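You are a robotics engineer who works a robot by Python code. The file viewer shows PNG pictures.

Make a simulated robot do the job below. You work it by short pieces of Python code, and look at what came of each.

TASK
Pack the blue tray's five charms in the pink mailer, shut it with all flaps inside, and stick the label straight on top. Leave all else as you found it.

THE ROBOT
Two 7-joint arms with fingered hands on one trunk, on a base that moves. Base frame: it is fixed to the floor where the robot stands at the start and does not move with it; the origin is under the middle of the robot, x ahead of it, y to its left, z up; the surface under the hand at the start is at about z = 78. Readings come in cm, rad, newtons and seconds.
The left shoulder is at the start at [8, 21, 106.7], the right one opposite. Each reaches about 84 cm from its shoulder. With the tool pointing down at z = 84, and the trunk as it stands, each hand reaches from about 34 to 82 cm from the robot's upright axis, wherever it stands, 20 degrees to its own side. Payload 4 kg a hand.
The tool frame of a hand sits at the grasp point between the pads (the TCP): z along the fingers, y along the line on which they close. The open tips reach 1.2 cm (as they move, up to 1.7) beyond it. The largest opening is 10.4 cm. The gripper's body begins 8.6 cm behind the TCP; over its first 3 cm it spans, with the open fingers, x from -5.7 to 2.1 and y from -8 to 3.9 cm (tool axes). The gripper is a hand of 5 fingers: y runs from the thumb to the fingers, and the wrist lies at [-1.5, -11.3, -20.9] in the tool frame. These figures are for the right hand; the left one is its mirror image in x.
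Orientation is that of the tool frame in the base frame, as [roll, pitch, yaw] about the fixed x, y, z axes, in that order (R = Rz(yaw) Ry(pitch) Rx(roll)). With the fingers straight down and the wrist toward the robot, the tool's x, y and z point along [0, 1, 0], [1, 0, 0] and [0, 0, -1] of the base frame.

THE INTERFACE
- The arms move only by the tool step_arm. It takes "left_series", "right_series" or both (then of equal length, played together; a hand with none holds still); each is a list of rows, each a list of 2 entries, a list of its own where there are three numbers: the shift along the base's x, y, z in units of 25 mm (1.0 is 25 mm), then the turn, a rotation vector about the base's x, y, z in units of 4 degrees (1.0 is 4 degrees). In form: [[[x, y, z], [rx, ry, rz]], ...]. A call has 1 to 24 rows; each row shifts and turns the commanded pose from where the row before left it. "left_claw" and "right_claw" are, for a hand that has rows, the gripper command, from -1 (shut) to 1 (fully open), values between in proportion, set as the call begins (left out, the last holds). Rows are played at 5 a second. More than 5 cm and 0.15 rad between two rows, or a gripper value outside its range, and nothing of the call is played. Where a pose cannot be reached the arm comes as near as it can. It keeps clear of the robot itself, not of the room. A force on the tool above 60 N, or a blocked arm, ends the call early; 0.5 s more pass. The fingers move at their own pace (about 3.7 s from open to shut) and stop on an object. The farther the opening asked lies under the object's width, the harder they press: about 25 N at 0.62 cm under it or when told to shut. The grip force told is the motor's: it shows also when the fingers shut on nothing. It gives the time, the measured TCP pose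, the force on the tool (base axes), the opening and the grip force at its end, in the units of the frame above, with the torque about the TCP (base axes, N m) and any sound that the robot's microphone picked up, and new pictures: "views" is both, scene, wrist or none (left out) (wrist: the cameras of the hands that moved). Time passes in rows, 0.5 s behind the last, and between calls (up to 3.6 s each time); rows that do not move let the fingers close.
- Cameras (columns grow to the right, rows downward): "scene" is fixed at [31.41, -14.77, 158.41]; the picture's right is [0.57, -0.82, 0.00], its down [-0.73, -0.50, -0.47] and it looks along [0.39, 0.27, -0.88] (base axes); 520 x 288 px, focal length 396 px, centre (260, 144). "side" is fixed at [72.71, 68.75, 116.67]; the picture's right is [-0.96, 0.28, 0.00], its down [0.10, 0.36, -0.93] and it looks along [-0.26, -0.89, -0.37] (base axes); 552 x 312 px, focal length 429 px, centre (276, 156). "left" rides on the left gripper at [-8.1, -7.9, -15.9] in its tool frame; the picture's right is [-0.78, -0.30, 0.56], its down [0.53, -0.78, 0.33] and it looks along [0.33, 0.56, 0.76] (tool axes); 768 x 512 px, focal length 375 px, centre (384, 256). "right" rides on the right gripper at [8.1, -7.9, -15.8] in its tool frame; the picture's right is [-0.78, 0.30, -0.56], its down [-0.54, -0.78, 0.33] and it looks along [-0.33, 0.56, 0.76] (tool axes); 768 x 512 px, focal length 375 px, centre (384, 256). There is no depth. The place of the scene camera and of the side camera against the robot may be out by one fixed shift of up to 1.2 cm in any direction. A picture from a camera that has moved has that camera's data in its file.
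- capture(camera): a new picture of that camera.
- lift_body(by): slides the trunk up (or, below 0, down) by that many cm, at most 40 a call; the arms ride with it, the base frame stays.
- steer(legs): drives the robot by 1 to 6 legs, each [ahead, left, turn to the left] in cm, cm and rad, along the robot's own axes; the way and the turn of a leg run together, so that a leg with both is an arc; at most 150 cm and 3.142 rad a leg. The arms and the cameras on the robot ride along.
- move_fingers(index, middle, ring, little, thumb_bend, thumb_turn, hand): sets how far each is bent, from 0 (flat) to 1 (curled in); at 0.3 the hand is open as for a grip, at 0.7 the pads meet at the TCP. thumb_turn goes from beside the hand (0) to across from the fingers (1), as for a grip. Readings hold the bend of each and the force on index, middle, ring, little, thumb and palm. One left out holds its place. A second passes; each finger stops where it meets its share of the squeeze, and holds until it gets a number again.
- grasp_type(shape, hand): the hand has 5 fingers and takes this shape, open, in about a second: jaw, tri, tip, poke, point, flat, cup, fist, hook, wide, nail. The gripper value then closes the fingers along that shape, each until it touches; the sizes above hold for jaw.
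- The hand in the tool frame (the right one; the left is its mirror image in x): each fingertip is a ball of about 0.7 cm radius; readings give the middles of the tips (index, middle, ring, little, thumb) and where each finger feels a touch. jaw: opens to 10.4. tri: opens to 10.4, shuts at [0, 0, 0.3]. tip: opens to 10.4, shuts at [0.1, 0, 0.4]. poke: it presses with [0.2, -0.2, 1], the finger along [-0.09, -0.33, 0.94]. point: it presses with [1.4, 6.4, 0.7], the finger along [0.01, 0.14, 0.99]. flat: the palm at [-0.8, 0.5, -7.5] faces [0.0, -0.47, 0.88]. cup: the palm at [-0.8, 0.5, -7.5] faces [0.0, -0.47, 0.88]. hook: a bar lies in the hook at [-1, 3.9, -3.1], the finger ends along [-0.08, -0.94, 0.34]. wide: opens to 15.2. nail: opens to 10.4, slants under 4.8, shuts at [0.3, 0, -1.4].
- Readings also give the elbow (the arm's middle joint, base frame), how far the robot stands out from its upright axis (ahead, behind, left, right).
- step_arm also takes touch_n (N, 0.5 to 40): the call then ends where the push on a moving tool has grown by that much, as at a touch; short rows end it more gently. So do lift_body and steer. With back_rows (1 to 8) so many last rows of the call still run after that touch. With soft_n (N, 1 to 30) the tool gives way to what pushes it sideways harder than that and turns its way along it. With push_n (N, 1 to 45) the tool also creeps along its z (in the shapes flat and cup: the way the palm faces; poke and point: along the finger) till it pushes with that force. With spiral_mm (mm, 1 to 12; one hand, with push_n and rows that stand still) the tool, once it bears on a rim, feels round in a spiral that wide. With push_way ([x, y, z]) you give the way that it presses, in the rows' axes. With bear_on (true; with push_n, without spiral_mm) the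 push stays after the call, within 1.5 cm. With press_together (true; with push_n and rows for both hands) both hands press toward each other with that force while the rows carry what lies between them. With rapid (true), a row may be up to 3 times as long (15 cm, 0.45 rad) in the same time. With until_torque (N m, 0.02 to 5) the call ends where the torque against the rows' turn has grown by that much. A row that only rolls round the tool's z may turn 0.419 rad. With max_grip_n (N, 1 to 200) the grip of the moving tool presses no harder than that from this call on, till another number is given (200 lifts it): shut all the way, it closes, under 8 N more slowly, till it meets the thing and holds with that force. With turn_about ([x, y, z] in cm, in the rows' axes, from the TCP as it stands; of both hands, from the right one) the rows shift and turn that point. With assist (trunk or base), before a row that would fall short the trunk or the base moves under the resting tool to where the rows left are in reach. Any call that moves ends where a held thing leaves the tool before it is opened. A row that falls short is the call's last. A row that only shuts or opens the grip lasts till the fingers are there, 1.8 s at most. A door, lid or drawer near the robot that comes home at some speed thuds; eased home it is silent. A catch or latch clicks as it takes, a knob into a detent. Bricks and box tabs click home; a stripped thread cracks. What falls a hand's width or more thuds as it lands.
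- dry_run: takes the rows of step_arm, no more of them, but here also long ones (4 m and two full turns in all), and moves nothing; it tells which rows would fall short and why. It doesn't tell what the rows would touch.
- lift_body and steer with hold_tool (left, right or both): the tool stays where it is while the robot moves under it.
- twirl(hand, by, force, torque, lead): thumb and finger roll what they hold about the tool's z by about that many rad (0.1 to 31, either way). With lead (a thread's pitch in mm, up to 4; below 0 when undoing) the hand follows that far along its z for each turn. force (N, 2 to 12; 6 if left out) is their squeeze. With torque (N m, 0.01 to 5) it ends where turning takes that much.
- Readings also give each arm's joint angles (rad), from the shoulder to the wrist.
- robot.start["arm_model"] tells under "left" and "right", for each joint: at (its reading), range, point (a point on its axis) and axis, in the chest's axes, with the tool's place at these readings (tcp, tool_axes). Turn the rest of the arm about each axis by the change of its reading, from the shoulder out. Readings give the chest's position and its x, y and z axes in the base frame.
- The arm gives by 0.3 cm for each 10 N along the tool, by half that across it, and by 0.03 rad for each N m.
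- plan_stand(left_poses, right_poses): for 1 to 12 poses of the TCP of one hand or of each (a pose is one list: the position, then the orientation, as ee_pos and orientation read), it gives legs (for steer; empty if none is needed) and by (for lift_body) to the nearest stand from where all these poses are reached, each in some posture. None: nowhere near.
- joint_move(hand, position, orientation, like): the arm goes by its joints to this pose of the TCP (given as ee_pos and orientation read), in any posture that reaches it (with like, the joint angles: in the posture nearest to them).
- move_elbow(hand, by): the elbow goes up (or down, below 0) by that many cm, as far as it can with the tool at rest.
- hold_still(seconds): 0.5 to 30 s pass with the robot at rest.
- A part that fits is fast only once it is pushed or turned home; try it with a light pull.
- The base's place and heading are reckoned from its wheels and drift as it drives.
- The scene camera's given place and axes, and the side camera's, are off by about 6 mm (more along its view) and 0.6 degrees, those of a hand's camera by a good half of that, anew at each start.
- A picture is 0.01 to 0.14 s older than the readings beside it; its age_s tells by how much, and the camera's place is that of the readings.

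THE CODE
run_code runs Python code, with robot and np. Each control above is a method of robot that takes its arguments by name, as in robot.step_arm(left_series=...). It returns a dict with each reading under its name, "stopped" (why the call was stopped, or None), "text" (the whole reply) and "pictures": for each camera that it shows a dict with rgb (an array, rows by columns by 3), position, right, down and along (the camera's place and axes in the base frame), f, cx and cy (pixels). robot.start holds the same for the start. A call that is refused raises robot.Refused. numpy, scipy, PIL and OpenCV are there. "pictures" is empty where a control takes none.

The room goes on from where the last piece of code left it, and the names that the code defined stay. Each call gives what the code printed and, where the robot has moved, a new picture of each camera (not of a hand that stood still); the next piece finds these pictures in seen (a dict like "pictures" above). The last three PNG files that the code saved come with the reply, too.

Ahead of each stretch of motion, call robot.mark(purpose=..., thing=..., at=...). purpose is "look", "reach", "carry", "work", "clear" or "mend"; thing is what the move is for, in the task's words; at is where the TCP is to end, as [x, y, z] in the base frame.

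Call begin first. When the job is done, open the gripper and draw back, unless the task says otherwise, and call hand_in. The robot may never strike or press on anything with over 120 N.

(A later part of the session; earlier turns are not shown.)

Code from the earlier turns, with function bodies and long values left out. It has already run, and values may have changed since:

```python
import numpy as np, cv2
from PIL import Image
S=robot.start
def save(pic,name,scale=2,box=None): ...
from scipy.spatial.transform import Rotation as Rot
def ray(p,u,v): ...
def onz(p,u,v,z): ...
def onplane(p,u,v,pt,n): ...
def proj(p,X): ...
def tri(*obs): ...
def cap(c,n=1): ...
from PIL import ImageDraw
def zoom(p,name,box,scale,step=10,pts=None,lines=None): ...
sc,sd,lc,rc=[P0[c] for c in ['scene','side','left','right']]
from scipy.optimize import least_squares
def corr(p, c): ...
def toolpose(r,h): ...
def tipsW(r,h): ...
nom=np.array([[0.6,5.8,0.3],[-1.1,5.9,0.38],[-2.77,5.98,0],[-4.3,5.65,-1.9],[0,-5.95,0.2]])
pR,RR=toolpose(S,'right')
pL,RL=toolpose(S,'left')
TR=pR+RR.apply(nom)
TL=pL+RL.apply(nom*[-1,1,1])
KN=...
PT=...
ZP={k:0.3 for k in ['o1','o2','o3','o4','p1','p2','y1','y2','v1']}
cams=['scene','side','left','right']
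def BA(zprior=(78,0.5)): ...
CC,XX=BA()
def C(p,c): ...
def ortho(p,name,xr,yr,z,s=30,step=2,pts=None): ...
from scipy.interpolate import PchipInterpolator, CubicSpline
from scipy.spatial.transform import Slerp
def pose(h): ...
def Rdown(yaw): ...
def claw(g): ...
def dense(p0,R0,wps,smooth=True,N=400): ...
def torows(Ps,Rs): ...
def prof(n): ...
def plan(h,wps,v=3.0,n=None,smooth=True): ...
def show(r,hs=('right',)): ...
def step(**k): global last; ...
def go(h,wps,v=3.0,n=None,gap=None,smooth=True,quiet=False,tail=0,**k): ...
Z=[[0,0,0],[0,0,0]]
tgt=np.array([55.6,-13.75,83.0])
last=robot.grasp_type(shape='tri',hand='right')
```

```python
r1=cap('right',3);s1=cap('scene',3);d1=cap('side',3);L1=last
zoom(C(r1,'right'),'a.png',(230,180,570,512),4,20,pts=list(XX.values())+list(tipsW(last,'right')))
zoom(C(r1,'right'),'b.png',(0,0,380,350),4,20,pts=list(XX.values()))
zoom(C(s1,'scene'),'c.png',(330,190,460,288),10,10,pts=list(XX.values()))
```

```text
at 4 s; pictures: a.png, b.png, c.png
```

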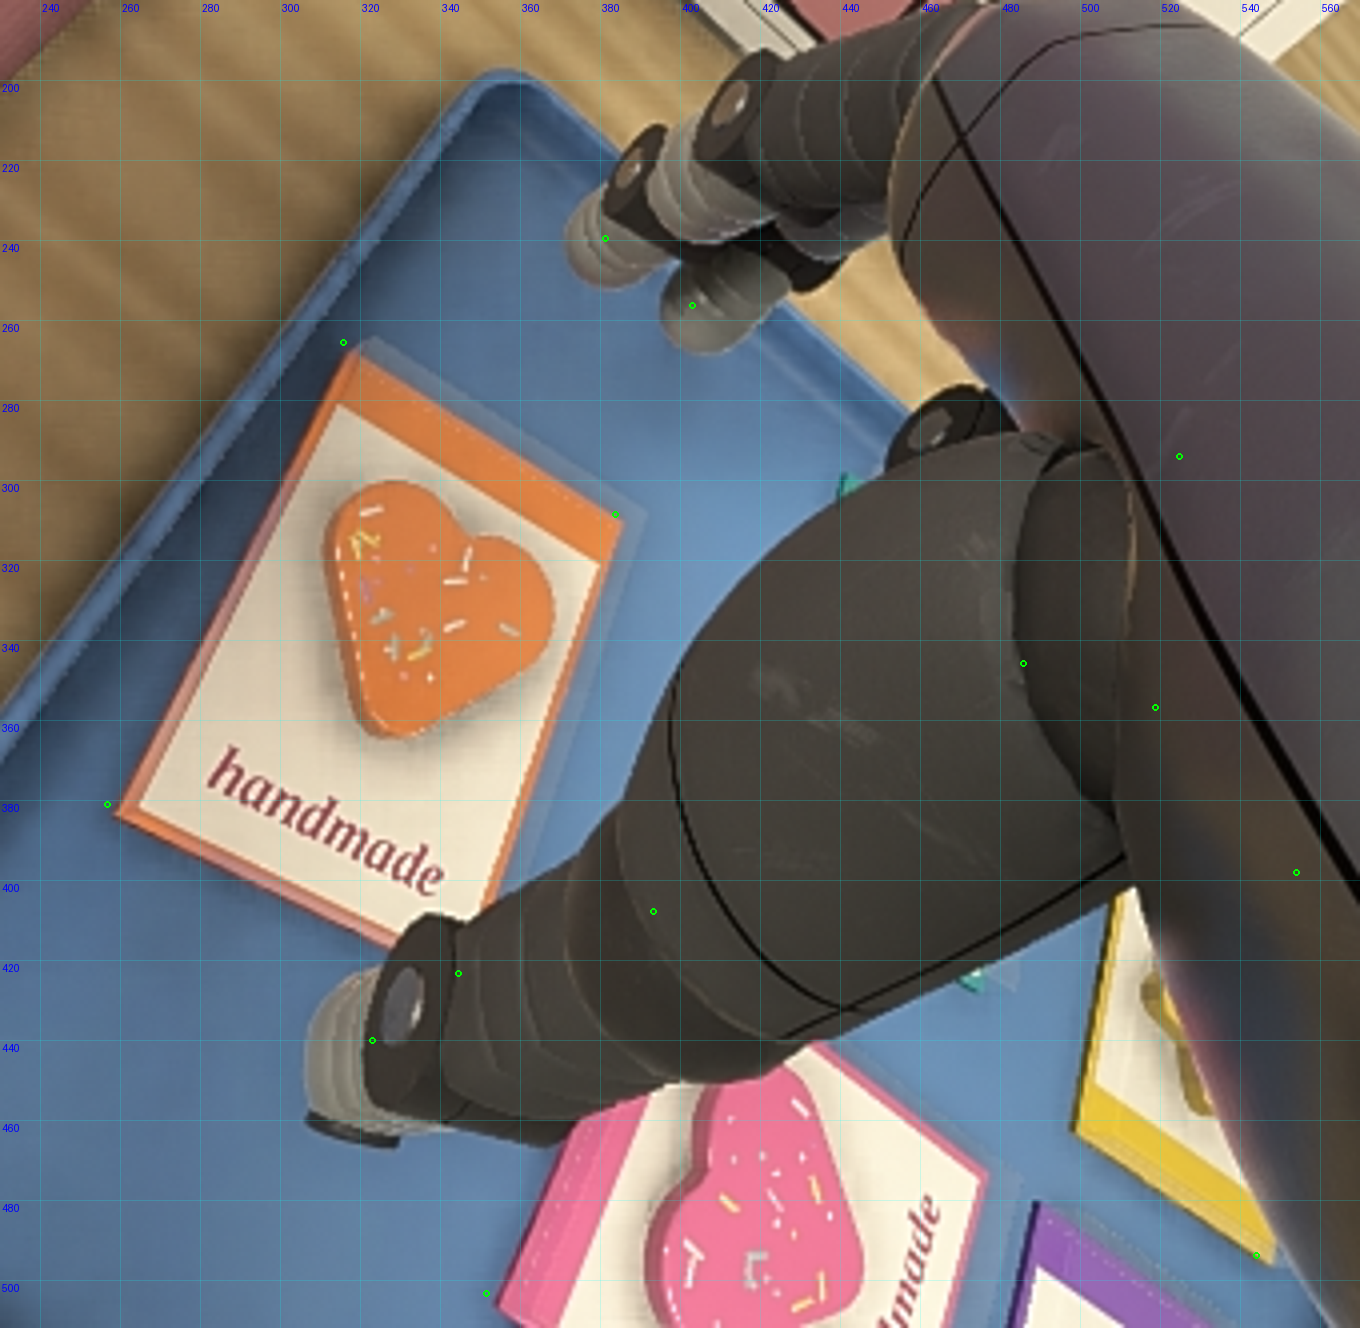

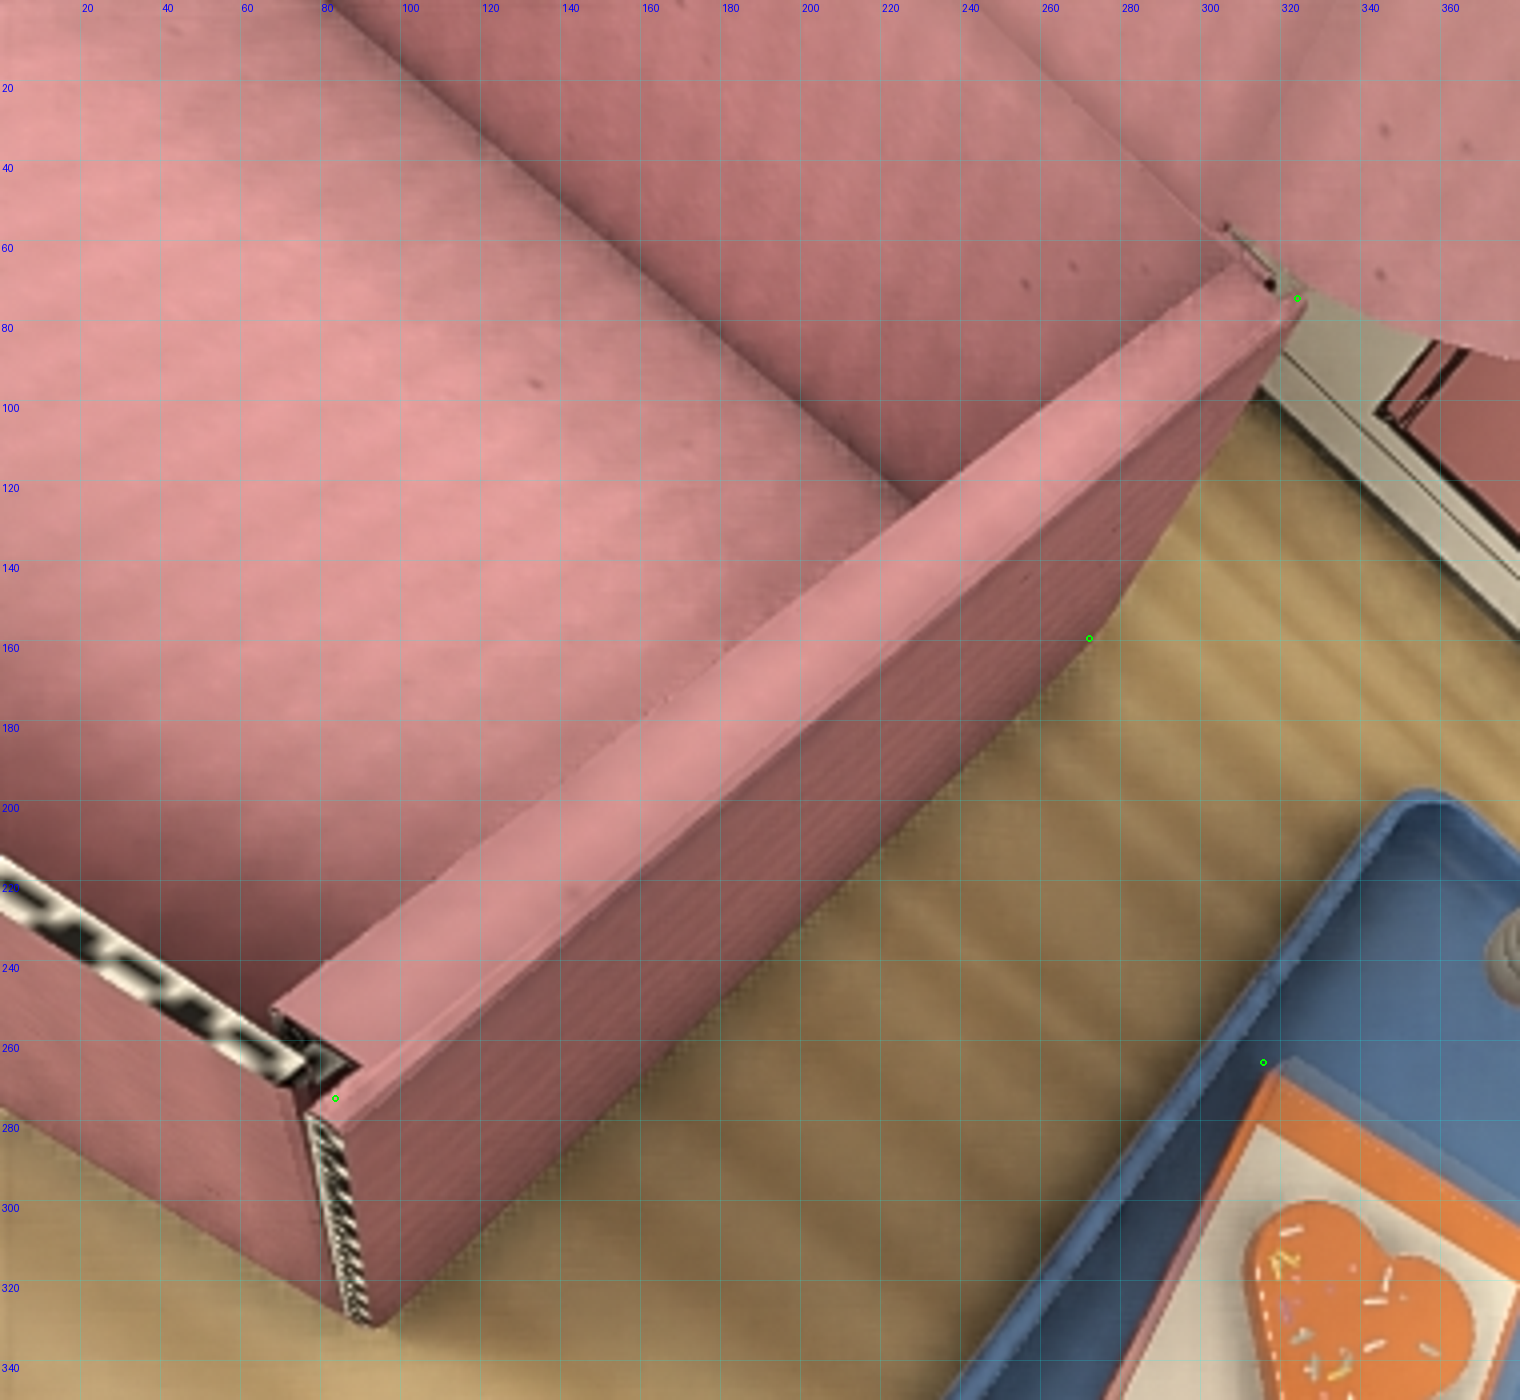

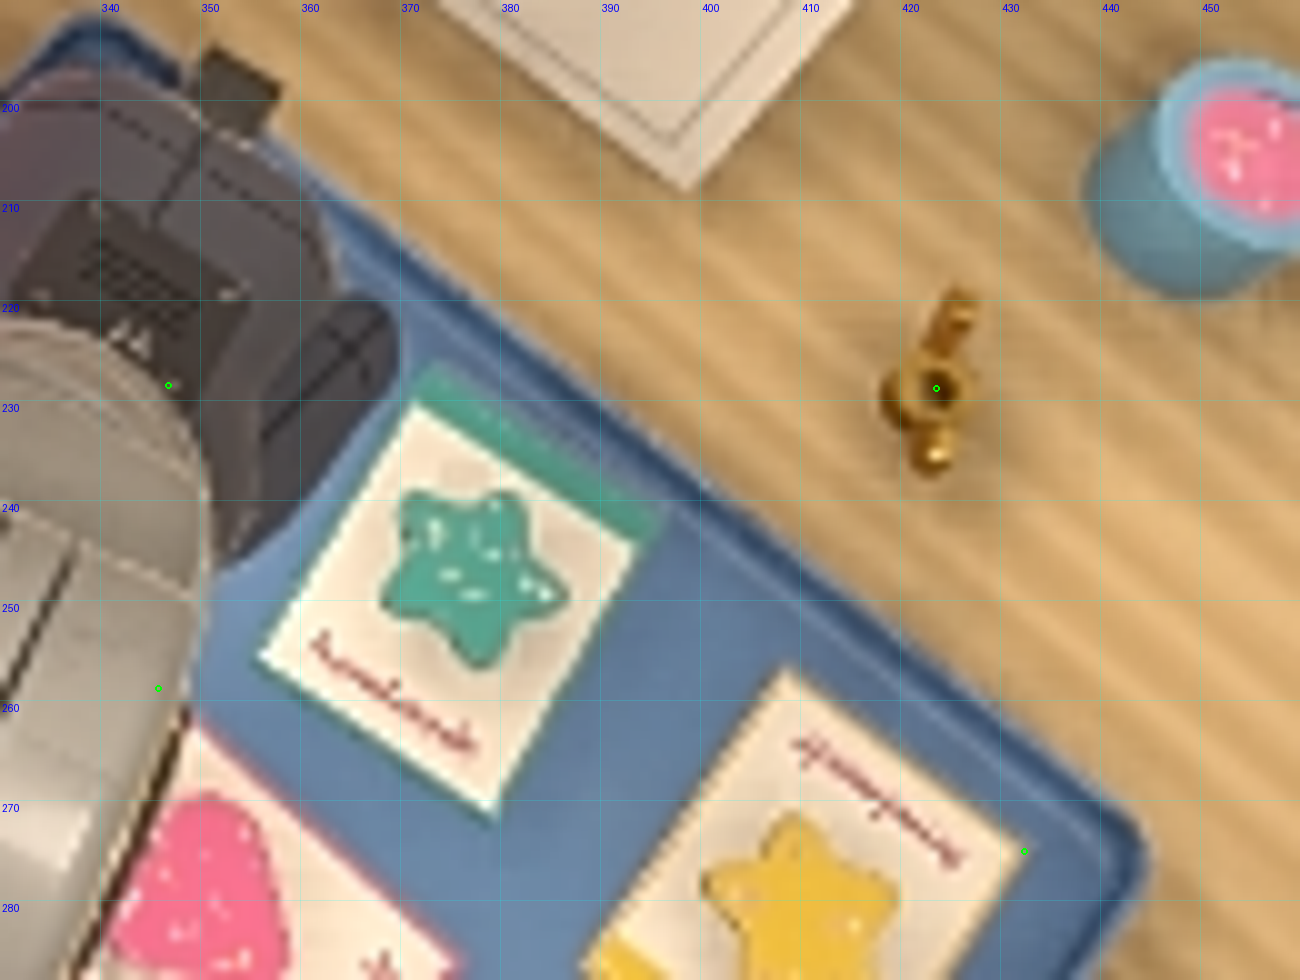

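```python
PT['o1'].append(('right',r1,318,267.5));PT['o2'].append(('right',r1,386,310));PT['o4'].append(('right',r1,259,383.5));PT['p2'].append(('right',r1,354,506));PT['y1'].append(('right',r1,548.5,497))
PT['BRT'].append(('right',r1,326.5,75));PT['FRT'].append(('right',r1,84,279));PT['BRB'].append(('right',r1,273,161))
r=go('right',[([55.6,-14.05,79.0],Rdown(-0.8))],v=0.6,touch_n=2.5)
if r['stopped'] and r['right_ee_pos'][2]<79.7:
    robot.mark(purpose='work',thing='orange charm',at=r['right_ee_pos'])
    r=step(right_series=[[[0,0,0.04],[0,0,0]]]+[Z]*5,right_claw=claw(6.3),max_grip_n=8);show(r)
```

```text
t 6.1 stopped: stopped in row 10 (right hand): the force on the tool changed by as much as was asked; the commanded pose now lies on the row's line, as far along as the tool got
right pos [55.66, -13.96, 79.56] ori [3.141, -0.001, 1.552] F [-0.3, -0.1, -0.3] gap 9.06 grip 0.0 ff [0.1, 0.5, 0.0, 0.1, 0.1, 0.1]
   tips [[0.84, 5.17, 0.34], [-0.84, 5.13, 0.38], [-2.49, -0.72, -5.49], [-3.57, -0.76, -6.18], [-0.01, -5.3, 0.27]] elbow [22.44, -19.63, 79.79] q [-0.108, 0.56, -0.061, 1.689, -0.08, -1.607, 0.161]
  > right_touch: [-, [-1.32, 5.43, 1.18], -, -, -]
  > right joints allow a turn about the tool's z of: [2.618, -2.618]
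  > stopped in row 10 (right hand): the force on the tool changed by as much as was asked; the commanded pose now lies on the row's line, as far along as the tool got
t 7.7 stopped: None
right pos [55.66, -13.96, 79.59] ori [3.14, -0.001, 1.552] F [0.0, -0.7, 0.7] gap 7.0 grip 7.7 ff [3.5, 4.2, 0.0, 0.0, 6.8, 0.0]
   tips [[0.85, 4.08, 0.36], [-0.93, 4.27, 0.37], [-2.49, -0.76, -6.29], [-3.58, -0.66, -6.88], [-0.03, -4.31, 0.25]] elbow [22.26, -19.43, 80.28] q [-0.108, 0.56, -0.061, 1.689, -0.08, -1.607, 0.161]
  > left_mean force: [-0.04, 0.04, -0.06]
  > right_mean force: [0.15, 0.34, 0.44]
  > right_touch: [[0.91, 3.57, 0.44], [-1.04, 3.65, 0.62], -, -, [0.01, -3.74, 0.29]]
  > right joints allow a turn about the tool's z of: [2.618, -2.618]
at 8 s; pictures: scene, right, side
```

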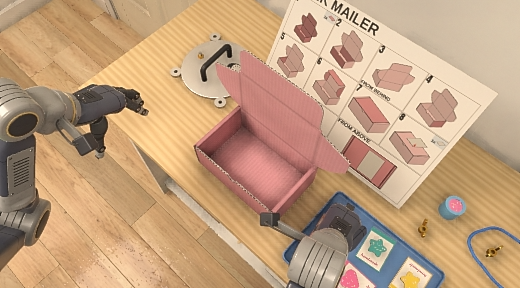

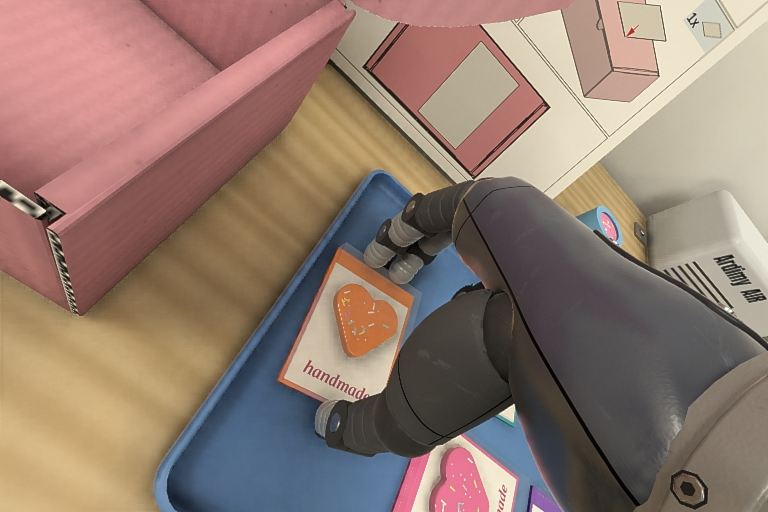

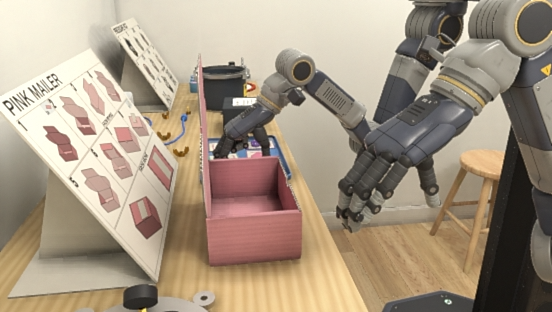

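```python
ZP.update({k:0.3 for k in ['o1']})
CC,XX=BA((78.18,0.06))
for c in cams: print(c,CC[c][:3],np.degrees(CC[c][3:]))
for k,v in XX.items(): print(k,v)
def planeview(p,name,O,ex,ey,ar,br,s=30,step=2,pts=None):
    # picture right = ex (a), picture up = ey (b)
    a=np.arange(ar[0],ar[1],1/s);b=np.arange(br[1],br[0],-1/s);A,B=np.meshgrid(a,b)
    G=np.array(O)+A[...,None]*np.array(ex)+B[...,None]*np.array(ey)
    uv=proj(p,G).astype(np.float32)-0.5
    im=Image.fromarray(cv2.remap(p['rgb'],uv[...,0],uv[...,1],cv2.INTER_CUBIC));d=ImageDraw.Draw(im,'RGBA')
    for x in range(int(ar[0]),int(ar[1])+1):
        if x%step==0: u=(x-ar[0])*s;d.line([(u,0),(u,im.height)],fill=(0,255,255,80));d.text((u+2,2),str(x),fill=(255,0,0,255))
    for y in range(int(br[0]),int(br[1])+1):
        if y%step==0: v=(br[1]-y)*s;d.line([(0,v),(im.width,v)],fill=(0,255,255,80));d.text((2,v+2),str(y),fill=(255,0,0,255))
    if pts is not None:
        for X in pts:
            u=(X[0]-ar[0])*s;v=(br[1]-X[1])*s;d.ellipse([u-4,v-4,u+4,v+4],outline=(0,255,0,255),width=2)
    im.save(name)
d2=cap('side',3);p,R=pose('right');M=R.as_matrix()
planeview(C(d2,'side'),'a.png',p+M[:,0]*0.9,M[:,1],-M[:,2],(-22,10),(-3,30),28)
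BC=np.mean([XX[k] for k in ['FLT','BLT','FRT','BRT']],0);BC[2]=0
e=XX['FLT']+XX['BLT']-XX['FRT']-XX['BRT'];BY=np.degrees(np.arctan2(e[1],e[0]))-90;print(BC,BY)
def B(u,w,z): return BC+Rot.from_euler('z',BY,degrees=True).apply([u,w,z])
def Binv(X): return Rot.from_euler('z',-BY,degrees=True).apply(np.array(X)-BC)
eu=B(1,0,0)-BC;ew=B(0,1,0)-BC;ez=np.array([0,0,1.])
planeview(C(sc,'scene'),'b.png',B(6.5,0,0),-ew,ez,(-20,20),(76,108),32)
planeview(C(sd,'side'),'c.png',B(0,9.7,0),-eu,ez,(-22,10),(76,110),28)
```

```text
cost 15.62744174738618 max 2.8032025569681815 table 78.21862551424927
scene [ 0.11  0.52 -0.2 ] [-0.49 -0.24  0.16]
side [0.28 0.04 0.68] [-0.25 -0.16  0.24]
left [-0.   -0.1  -0.03] [-0.04 -0.06 -0.04]
right [0.47 0.03 1.12] [-0.1   0.31 -0.29]
FLT [54.12 17.73 86.18]
FLB [54.17 17.84 78.33]
BLT [67.38 15.97 86.16]
FRT [51.18 -3.89 85.81]
BRT [64.36 -5.83 86.02]
BRB [64.25 -5.91 78.41]
ring [69.11 23.26 78.93]
boardBL [74.88 17.84 78.44]
o1 [ 59.34 -11.47  78.53]
o2 [ 59.3  -16.84  78.53]
o3 [ 51.93 -16.75  78.51]
o4 [ 51.97 -11.34  78.54]
p1 [ 53.87 -19.57  78.51]
p2 [ 48.56 -18.66  78.55]
y1 [ 53.2  -34.2   78.54]
y2 [ 60.59 -34.91  78.53]
v1 [ 51.76 -33.37  78.52]
nut [ 67.95 -29.7   78.87]
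[59.26  5.99  0.  ] -7.822817599116107
at 8 s; pictures: a.png, b.png, c.png
```

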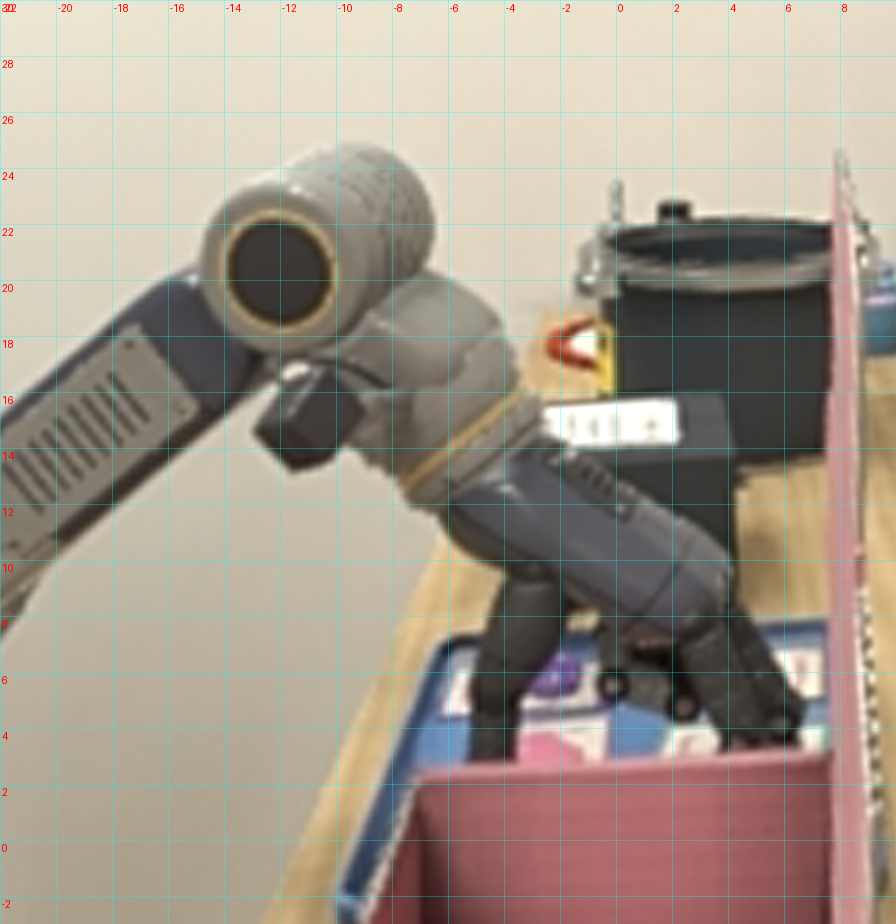

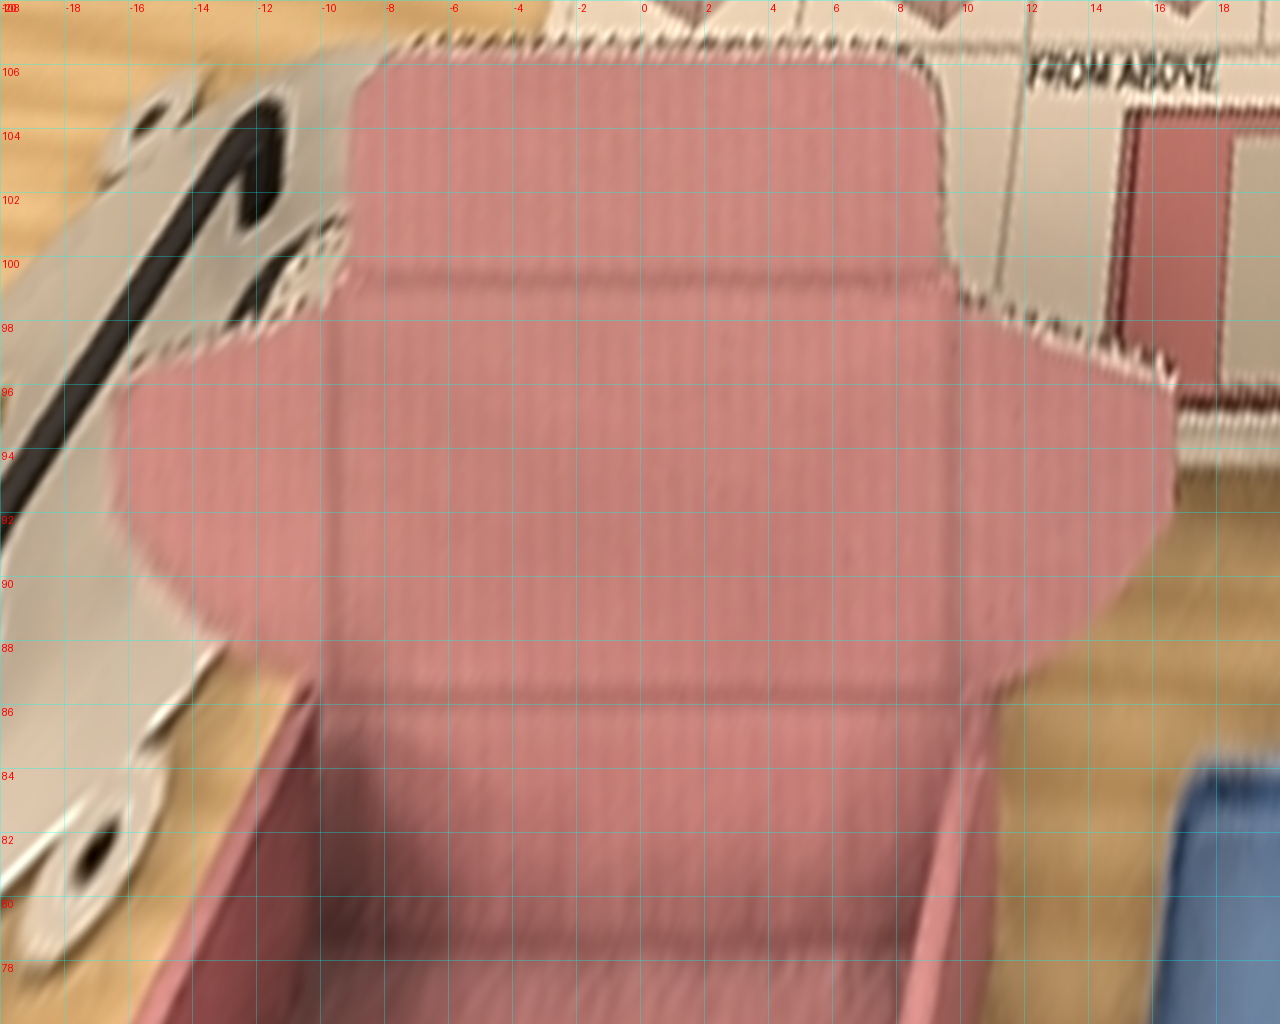

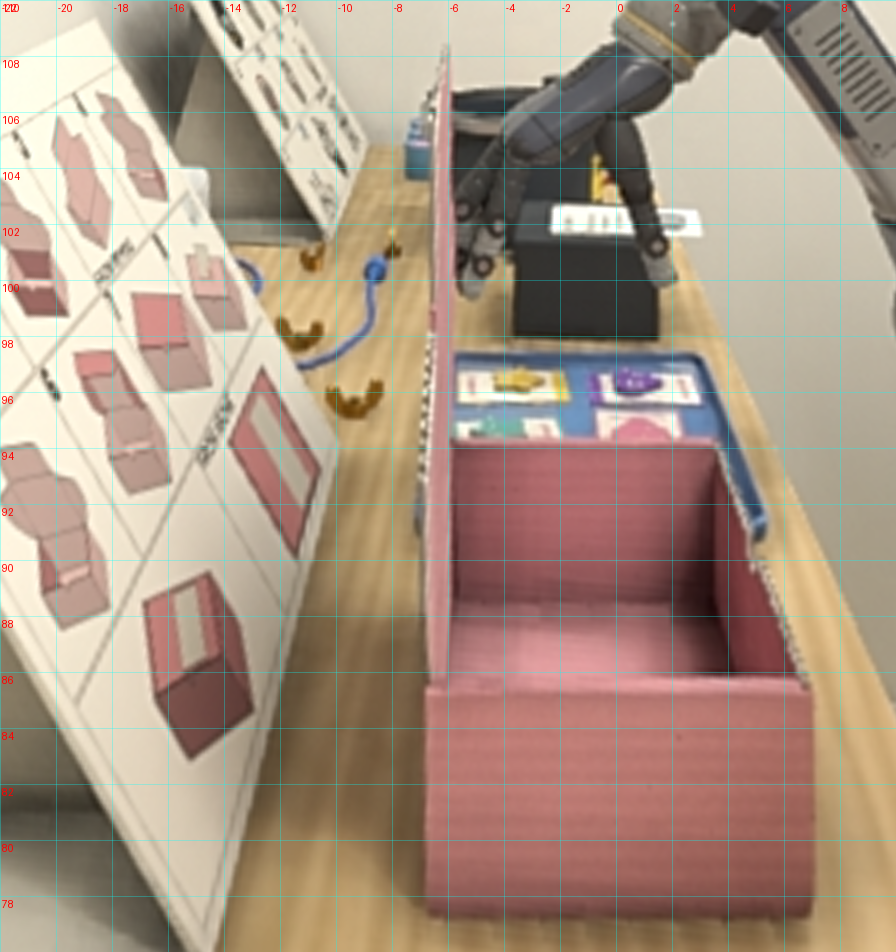

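```python
p,R=pose('right');RB=Rdown(90+BY)
wps=[(p+[0,0,3],R),(B(-2.2,-17.5,89.5),Rdown(25)),(B(-1.5,-8,90.5),Rdown(68)),(B(-0.7,-3.7,88.5),RB),(B(-0.7,-3.7,85),RB)]
rows=plan('right',wps,3);print(len(rows))
dr=robot.dry_run(right_series=rows[:24]);print(dr['text'][:600])
robot.mark(purpose='carry',thing='orange charm',at=B(-0.6,-3.7,79.8).tolist())
r=go('right',wps,3)
```

```text
16
every row is in reach
right fingertips at the last pose, as now bent (base frame): [[57.6, 6.6, 84.6], [59.4, 6.5, 84.6], [60.3, 1.4, 91.3], [61.4, 1.3, 91.9], [57.4, -1.8, 84.7]]
t 11.4 stopped: None
right pos [58.2, 2.51, 84.95] ori [-3.141, -0.002, 3.01] F [0.3, -0.8, -0.2] gap 6.99 grip 8.7 ff [3.3, 3.2, 0.0, 0.0, 6.5, 0.0]
   tips [[0.77, 4.12, 0.41], [-0.93, 4.27, 0.37], [-2.48, -0.42, -6.63], [-3.62, -0.49, -7.0], [-0.03, -4.31, 0.25]] elbow [32.98, -16.38, 90.75] q [-0.194, 1.075, -0.096, 0.969, 0.684, -1.716, -0.972]
  > right_touch: [[0.82, 3.58, 0.33], [-0.93, 3.64, 0.38], -, -, [-0.01, -3.75, 0.23]]
  > right joints allow a turn about the tool's z of: [2.967, -0.698]
at 11 s; pictures: scene, right, side
```

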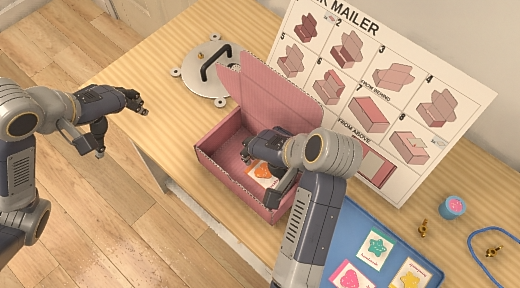

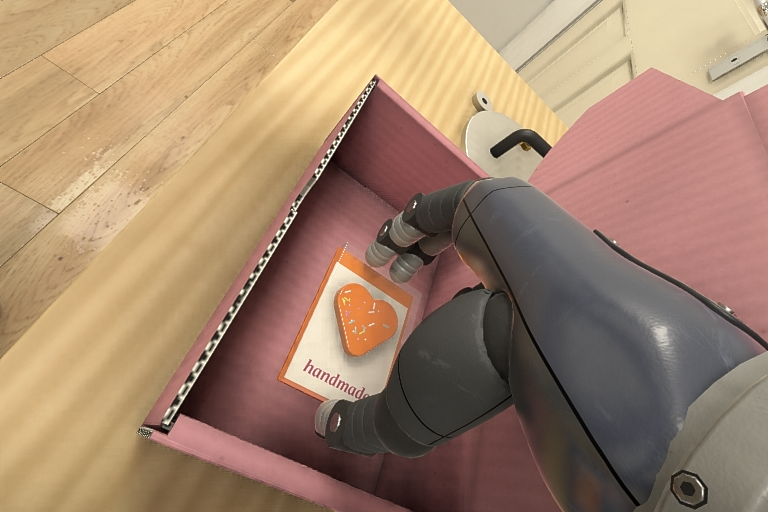

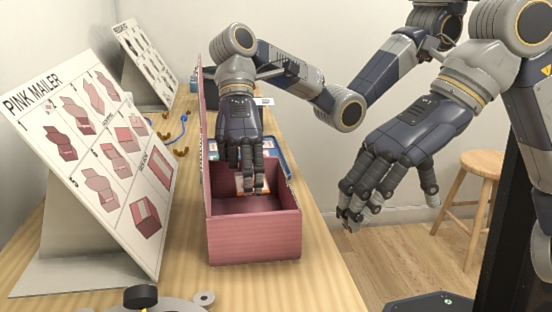

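```python
r2=cap('right',3);s2=cap('scene',3)
zoom(C(r2,'right'),'a.png',(100,40,768,512),2.2,20,pts=list(XX.values()))
r=go('right',[(B(-0.5,-3.7,79.75),RB)],v=1.0,touch_n=3)
robot.mark(purpose='clear',thing='orange charm',at=r['right_ee_pos'])
if r['right_ee_pos'][2]<80.3:
    r=step(right_series=[Z]*2,right_claw=claw(8.0));show(r)
ortho(C(s2,'scene'),'b.png',(40,68),(-42,-4),78.5,36)
ortho(C(r1,'right'),'c.png',(40,68),(-42,-4),78.5,36)
```

```text
t 14.0 stopped: None
right pos [58.06, 2.39, 79.75] ori [-3.141, -0.002, 3.01] F [1.7, 0.3, -0.4] gap 6.95 grip 8.0 ff [3.4, 3.5, 0.0, 0.0, 6.8, 0.1]
   tips [[0.94, 4.09, 0.41], [-0.93, 4.27, 0.37], [-2.48, -0.42, -6.63], [-3.62, -0.49, -7.0], [-0.1, -4.36, 0.35]] elbow [31.53, -16.43, 88.39] q [-0.187, 0.983, -0.101, 0.953, 0.675, -1.628, -1.035]
  > right_touch: [[0.9, 3.62, 0.4], [-0.89, 3.69, 0.37], -, -, [-0.06, -3.73, 0.34]]
  > right joints allow a turn about the tool's z of: [2.967, -0.698]
t 15.5 stopped: None
right pos [58.06, 2.39, 79.79] ori [-3.141, -0.002, 3.01] F [-0.6, 0.6, 0.5] gap 7.92 grip 0.1 ff [0.1, 0.0, 0.0, 0.1, 0.1, 0.0]
   tips [[0.81, 4.67, 0.36], [-0.97, 4.71, 0.27], [-2.35, -0.84, -5.71], [-3.63, -0.67, -6.29], [0.03, -4.65, 0.31]] elbow [31.53, -16.43, 88.39] q [-0.187, 0.983, -0.101, 0.953, 0.675, -1.628, -1.035]
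  > left_mean force: [-0.1, -0.18, -0.05]
  > right_mean force: [0.0, -0.21, -0.23]
  > right joints allow a turn about the tool's z of: [2.967, -0.698]
at 16 s; pictures: scene, right, side, a.png, b.png, c.png
```

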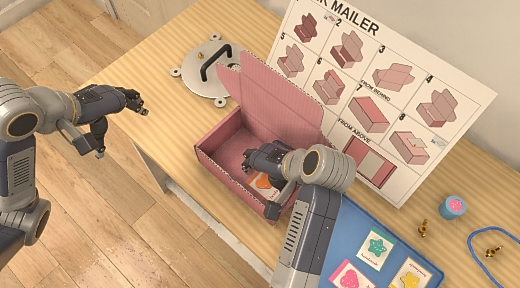

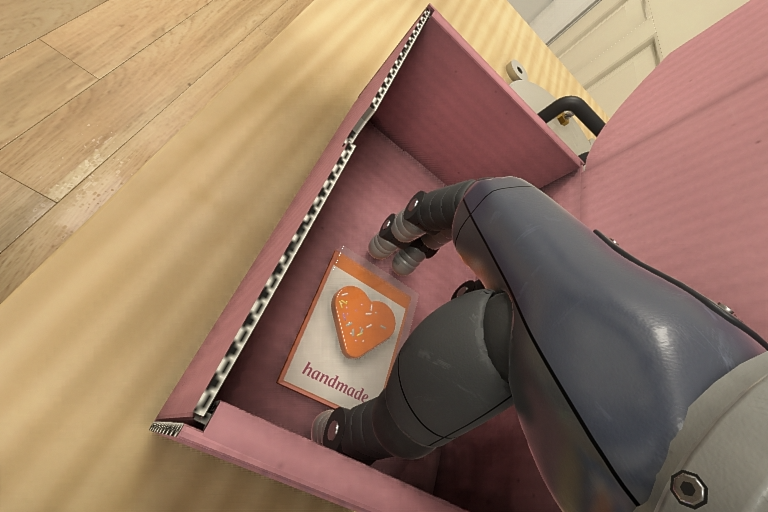

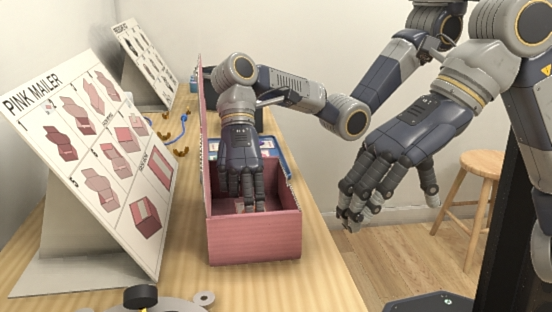

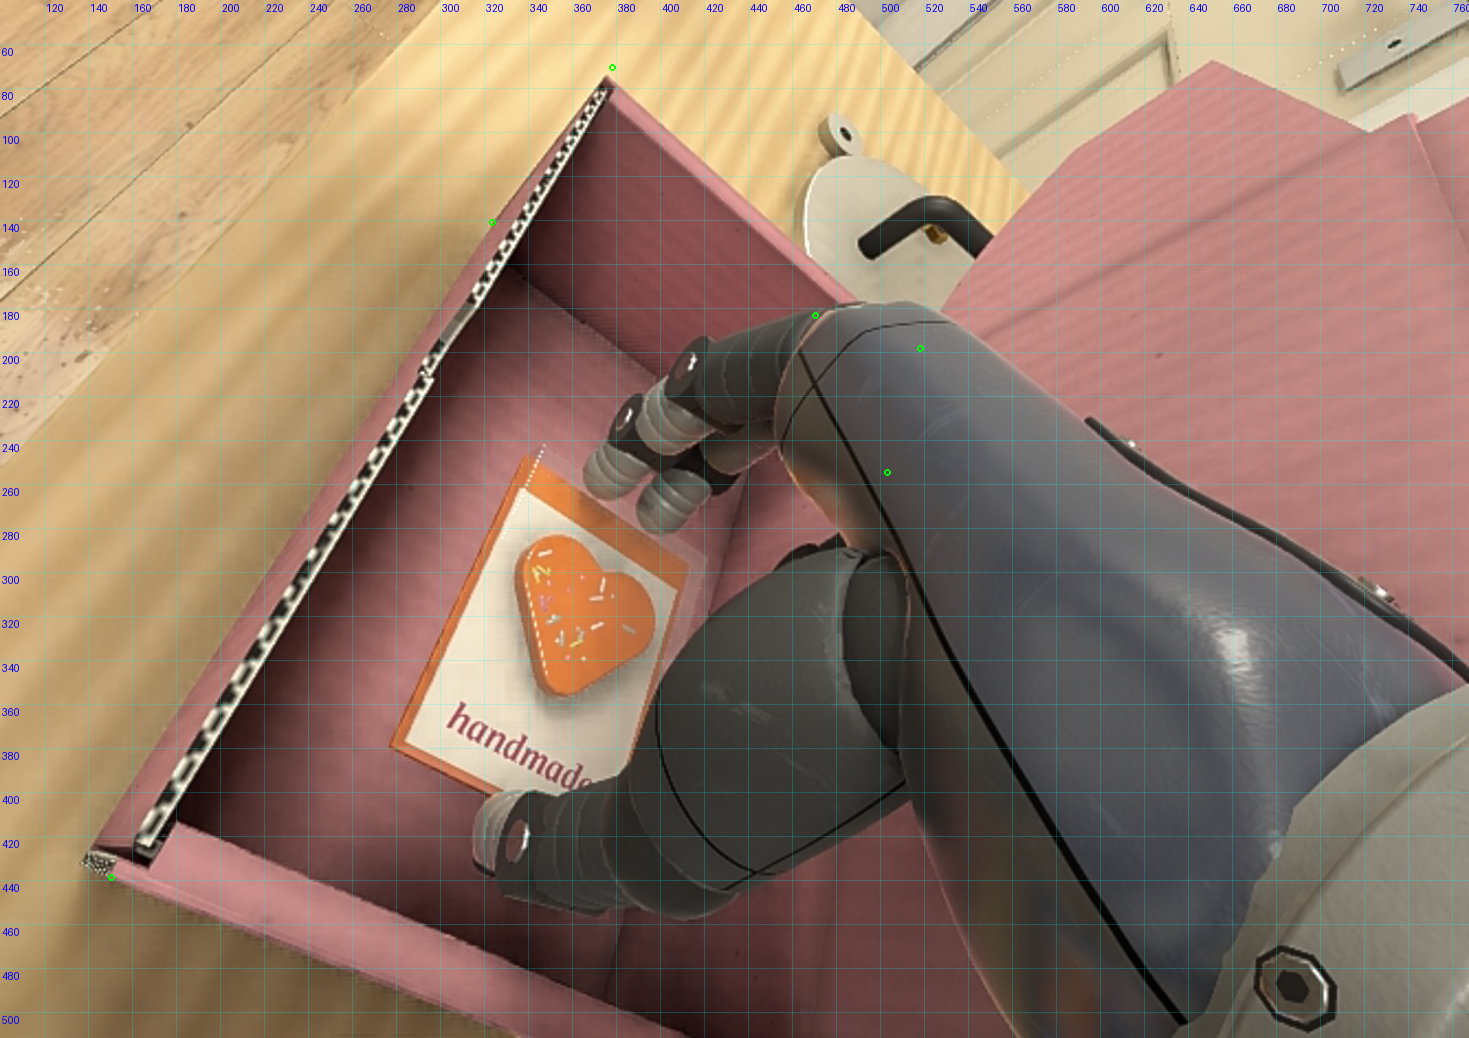

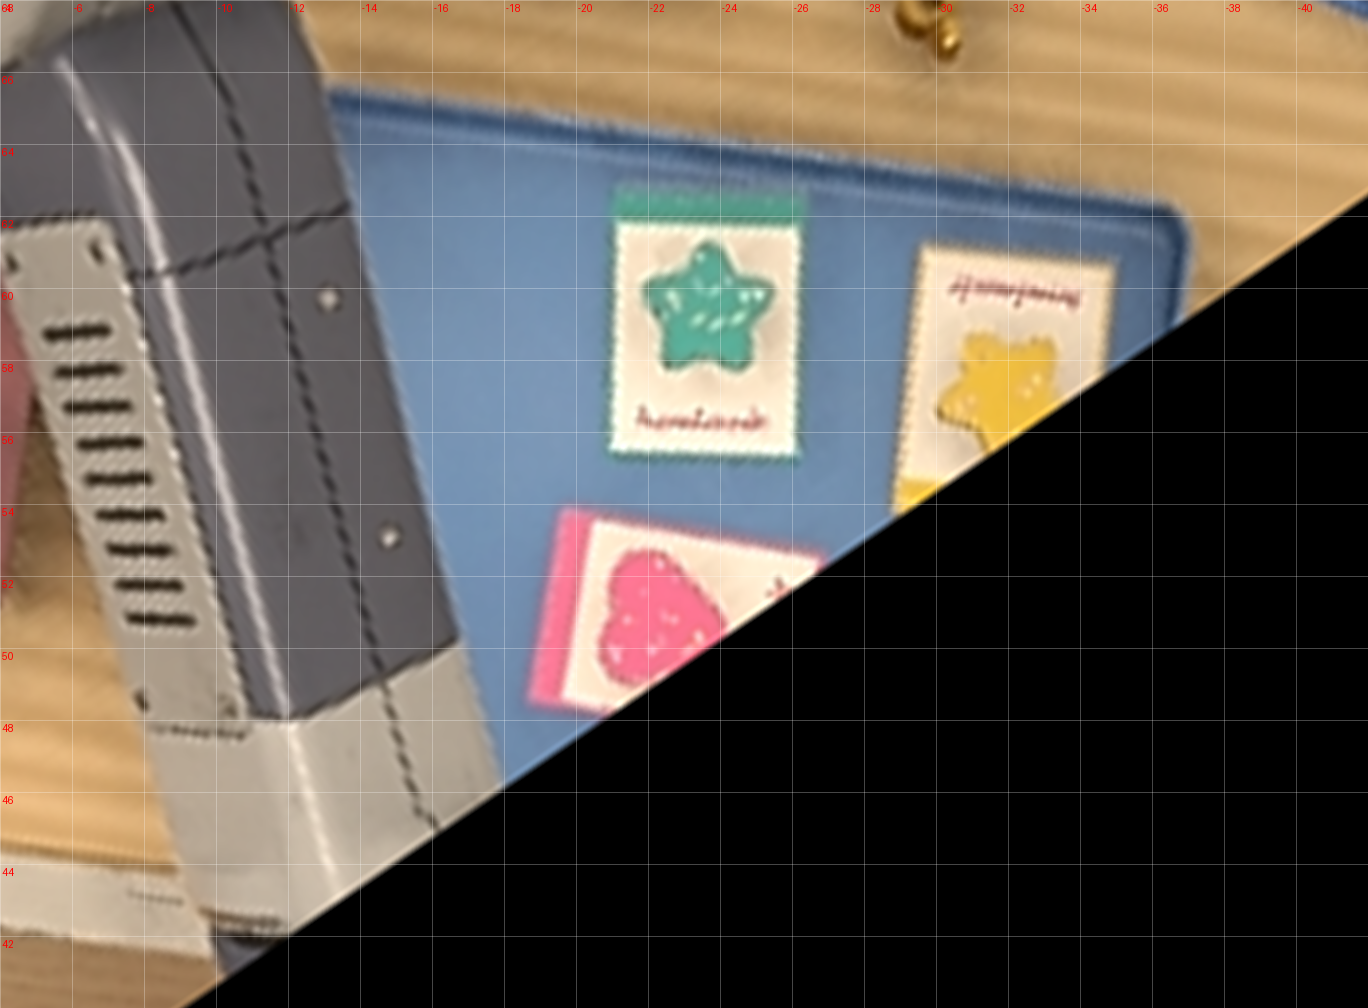

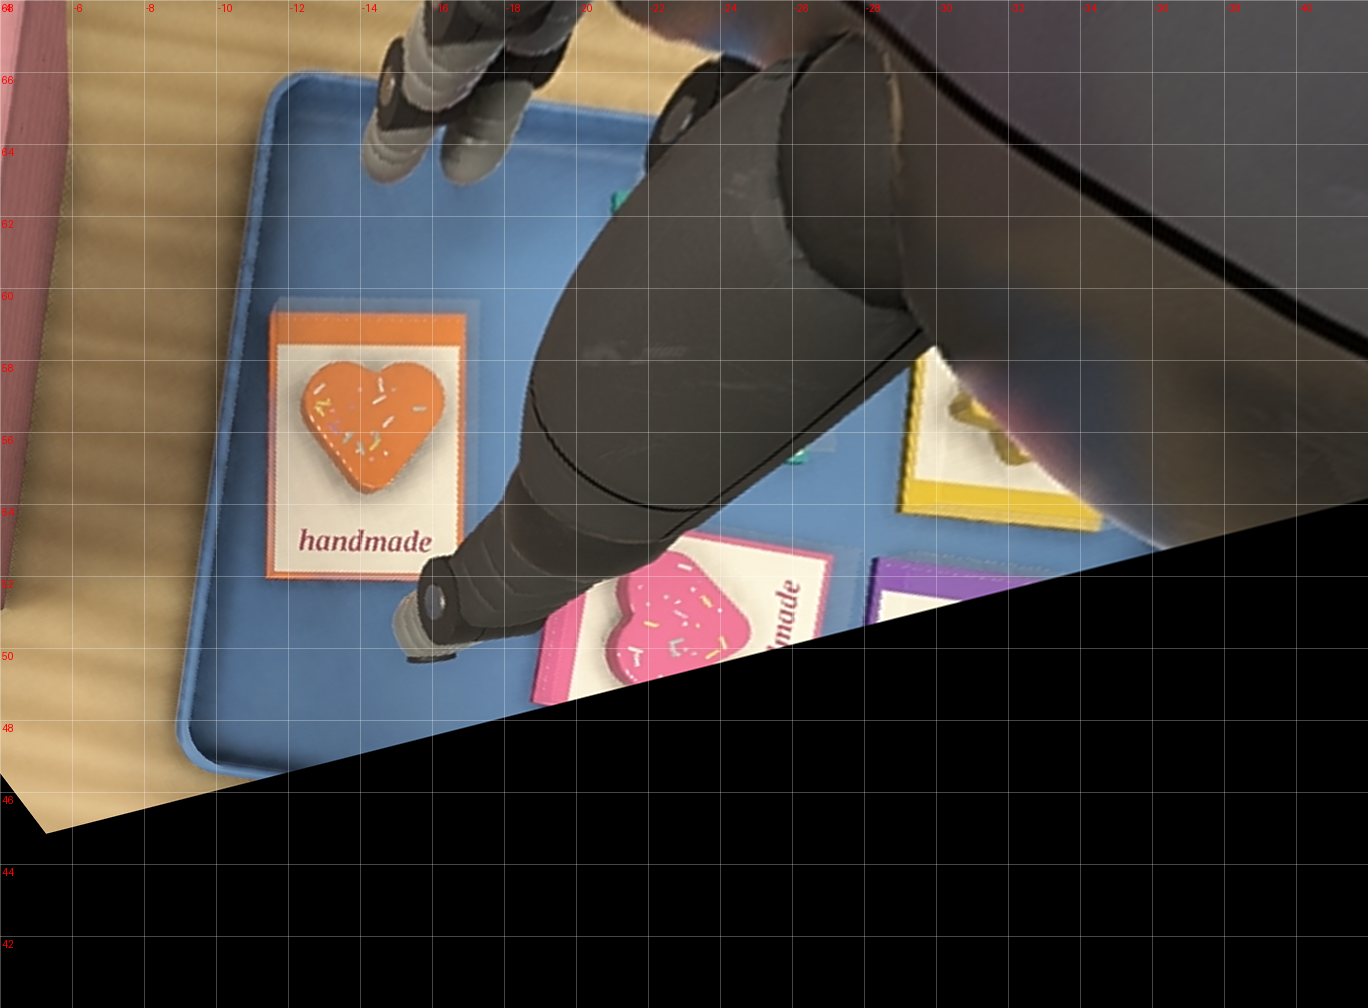

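```python
def reach(name,xy,yaw,via=()):
    p,R=pose('right');b=Binv(p)
    robot.mark(purpose='reach',thing=name+' charm',at=[xy[0],xy[1],79.65])
    Rg=Rdown(yaw);mid=Slerp([0,1],Rot.concatenate([R,Rg]))
    wps=[(B(b[0]-0.3,b[1],87.8),R),(B(-2,b[1]-5,90),mid(0.2))]+list(via)+[(np.array([xy[0],xy[1],0])*0.85+B(-2,-15,0)*0.15+[0,0,88],mid(0.9)),([xy[0],xy[1],82.3],Rg)]
    return go('right',wps,3.2)
def down(name,xy,yaw,gap=6.6):
    return go('right',[([xy[0],xy[1],79.62],Rdown(yaw))],v=0.6,gap=gap,touch_n=3)
def grip(name,w=5.5):
    r=step(right_series=[Z]*3,right_claw=claw(w-1.2),max_grip_n=8);show(r);return r
r=reach('teal',(58.9,-23.55),88)
r=down('teal',(58.9,-23.55),88)
if r['right_ee_pos'][2]<79.85: grip('teal')
```

```text
t 19.6 stopped: None
right pos [58.88, -23.8, 82.27] ori [3.139, -0.003, 3.103] F [0.2, 0.7, 0.3] gap 7.92 grip 0.1 ff [0.0, 0.1, 0.0, 0.0, 0.0, 0.0]
   tips [[0.81, 4.67, 0.36], [-0.97, 4.71, 0.27], [-2.53, -0.73, -5.58], [-3.58, -0.82, -6.22], [0.03, -4.65, 0.31]] elbow [31.54, -32.88, 92.68] q [0.435, 1.138, -0.431, 0.81, 1.089, -1.859, -1.433]
  > right joints allow a turn about the tool's z of: [3.84, -0.698]
t 22.1 stopped: None
right pos [58.84, -23.46, 79.65] ori [-3.134, 0.004, 3.103] F [-0.1, -0.8, 0.5] gap 6.54 grip 0.1 ff [0.0, 0.1, 0.0, 0.0, 0.1, 0.1]
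   tips [[0.8, 3.97, 0.4], [-0.87, 4.04, 0.33], [-2.53, -0.73, -5.58], [-3.58, -0.82, -6.22], [0.07, -4.13, 0.32]] elbow [30.81, -32.34, 91.55] q [0.431, 1.093, -0.443, 0.806, 1.066, -1.813, -1.466]
  > right joints allow a turn about the tool's z of: [4.014, -0.698]
t 24.0 stopped: None
right pos [58.84, -23.47, 79.64] ori [-3.134, 0.004, 3.103] F [0.4, -0.3, 0.3] gap 4.9 grip 7.8 ff [4.4, 3.5, 0.0, 0.1, 7.7, 0.0]
   tips [[0.75, 3.03, 0.44], [-0.78, 3.2, 0.46], [-2.46, -0.63, -6.3], [-3.57, -0.71, -6.77], [0.0, -3.31, 0.24]] elbow [30.81, -32.34, 91.55] q [0.431, 1.093, -0.443, 0.805, 1.066, -1.813, -1.466]
  > left_mean force: [0.0, -0.04, -0.11]
  > right_mean force: [0.01, -0.09, -0.13]
  > right_touch: [[0.82, 2.63, 0.38], [-0.89, 2.67, 0.42], -, -, [-0.06, -2.69, 0.36]]
  > right joints allow a turn about the tool's z of: [4.014, -0.698]
at 24 s; pictures: scene, right, side
```

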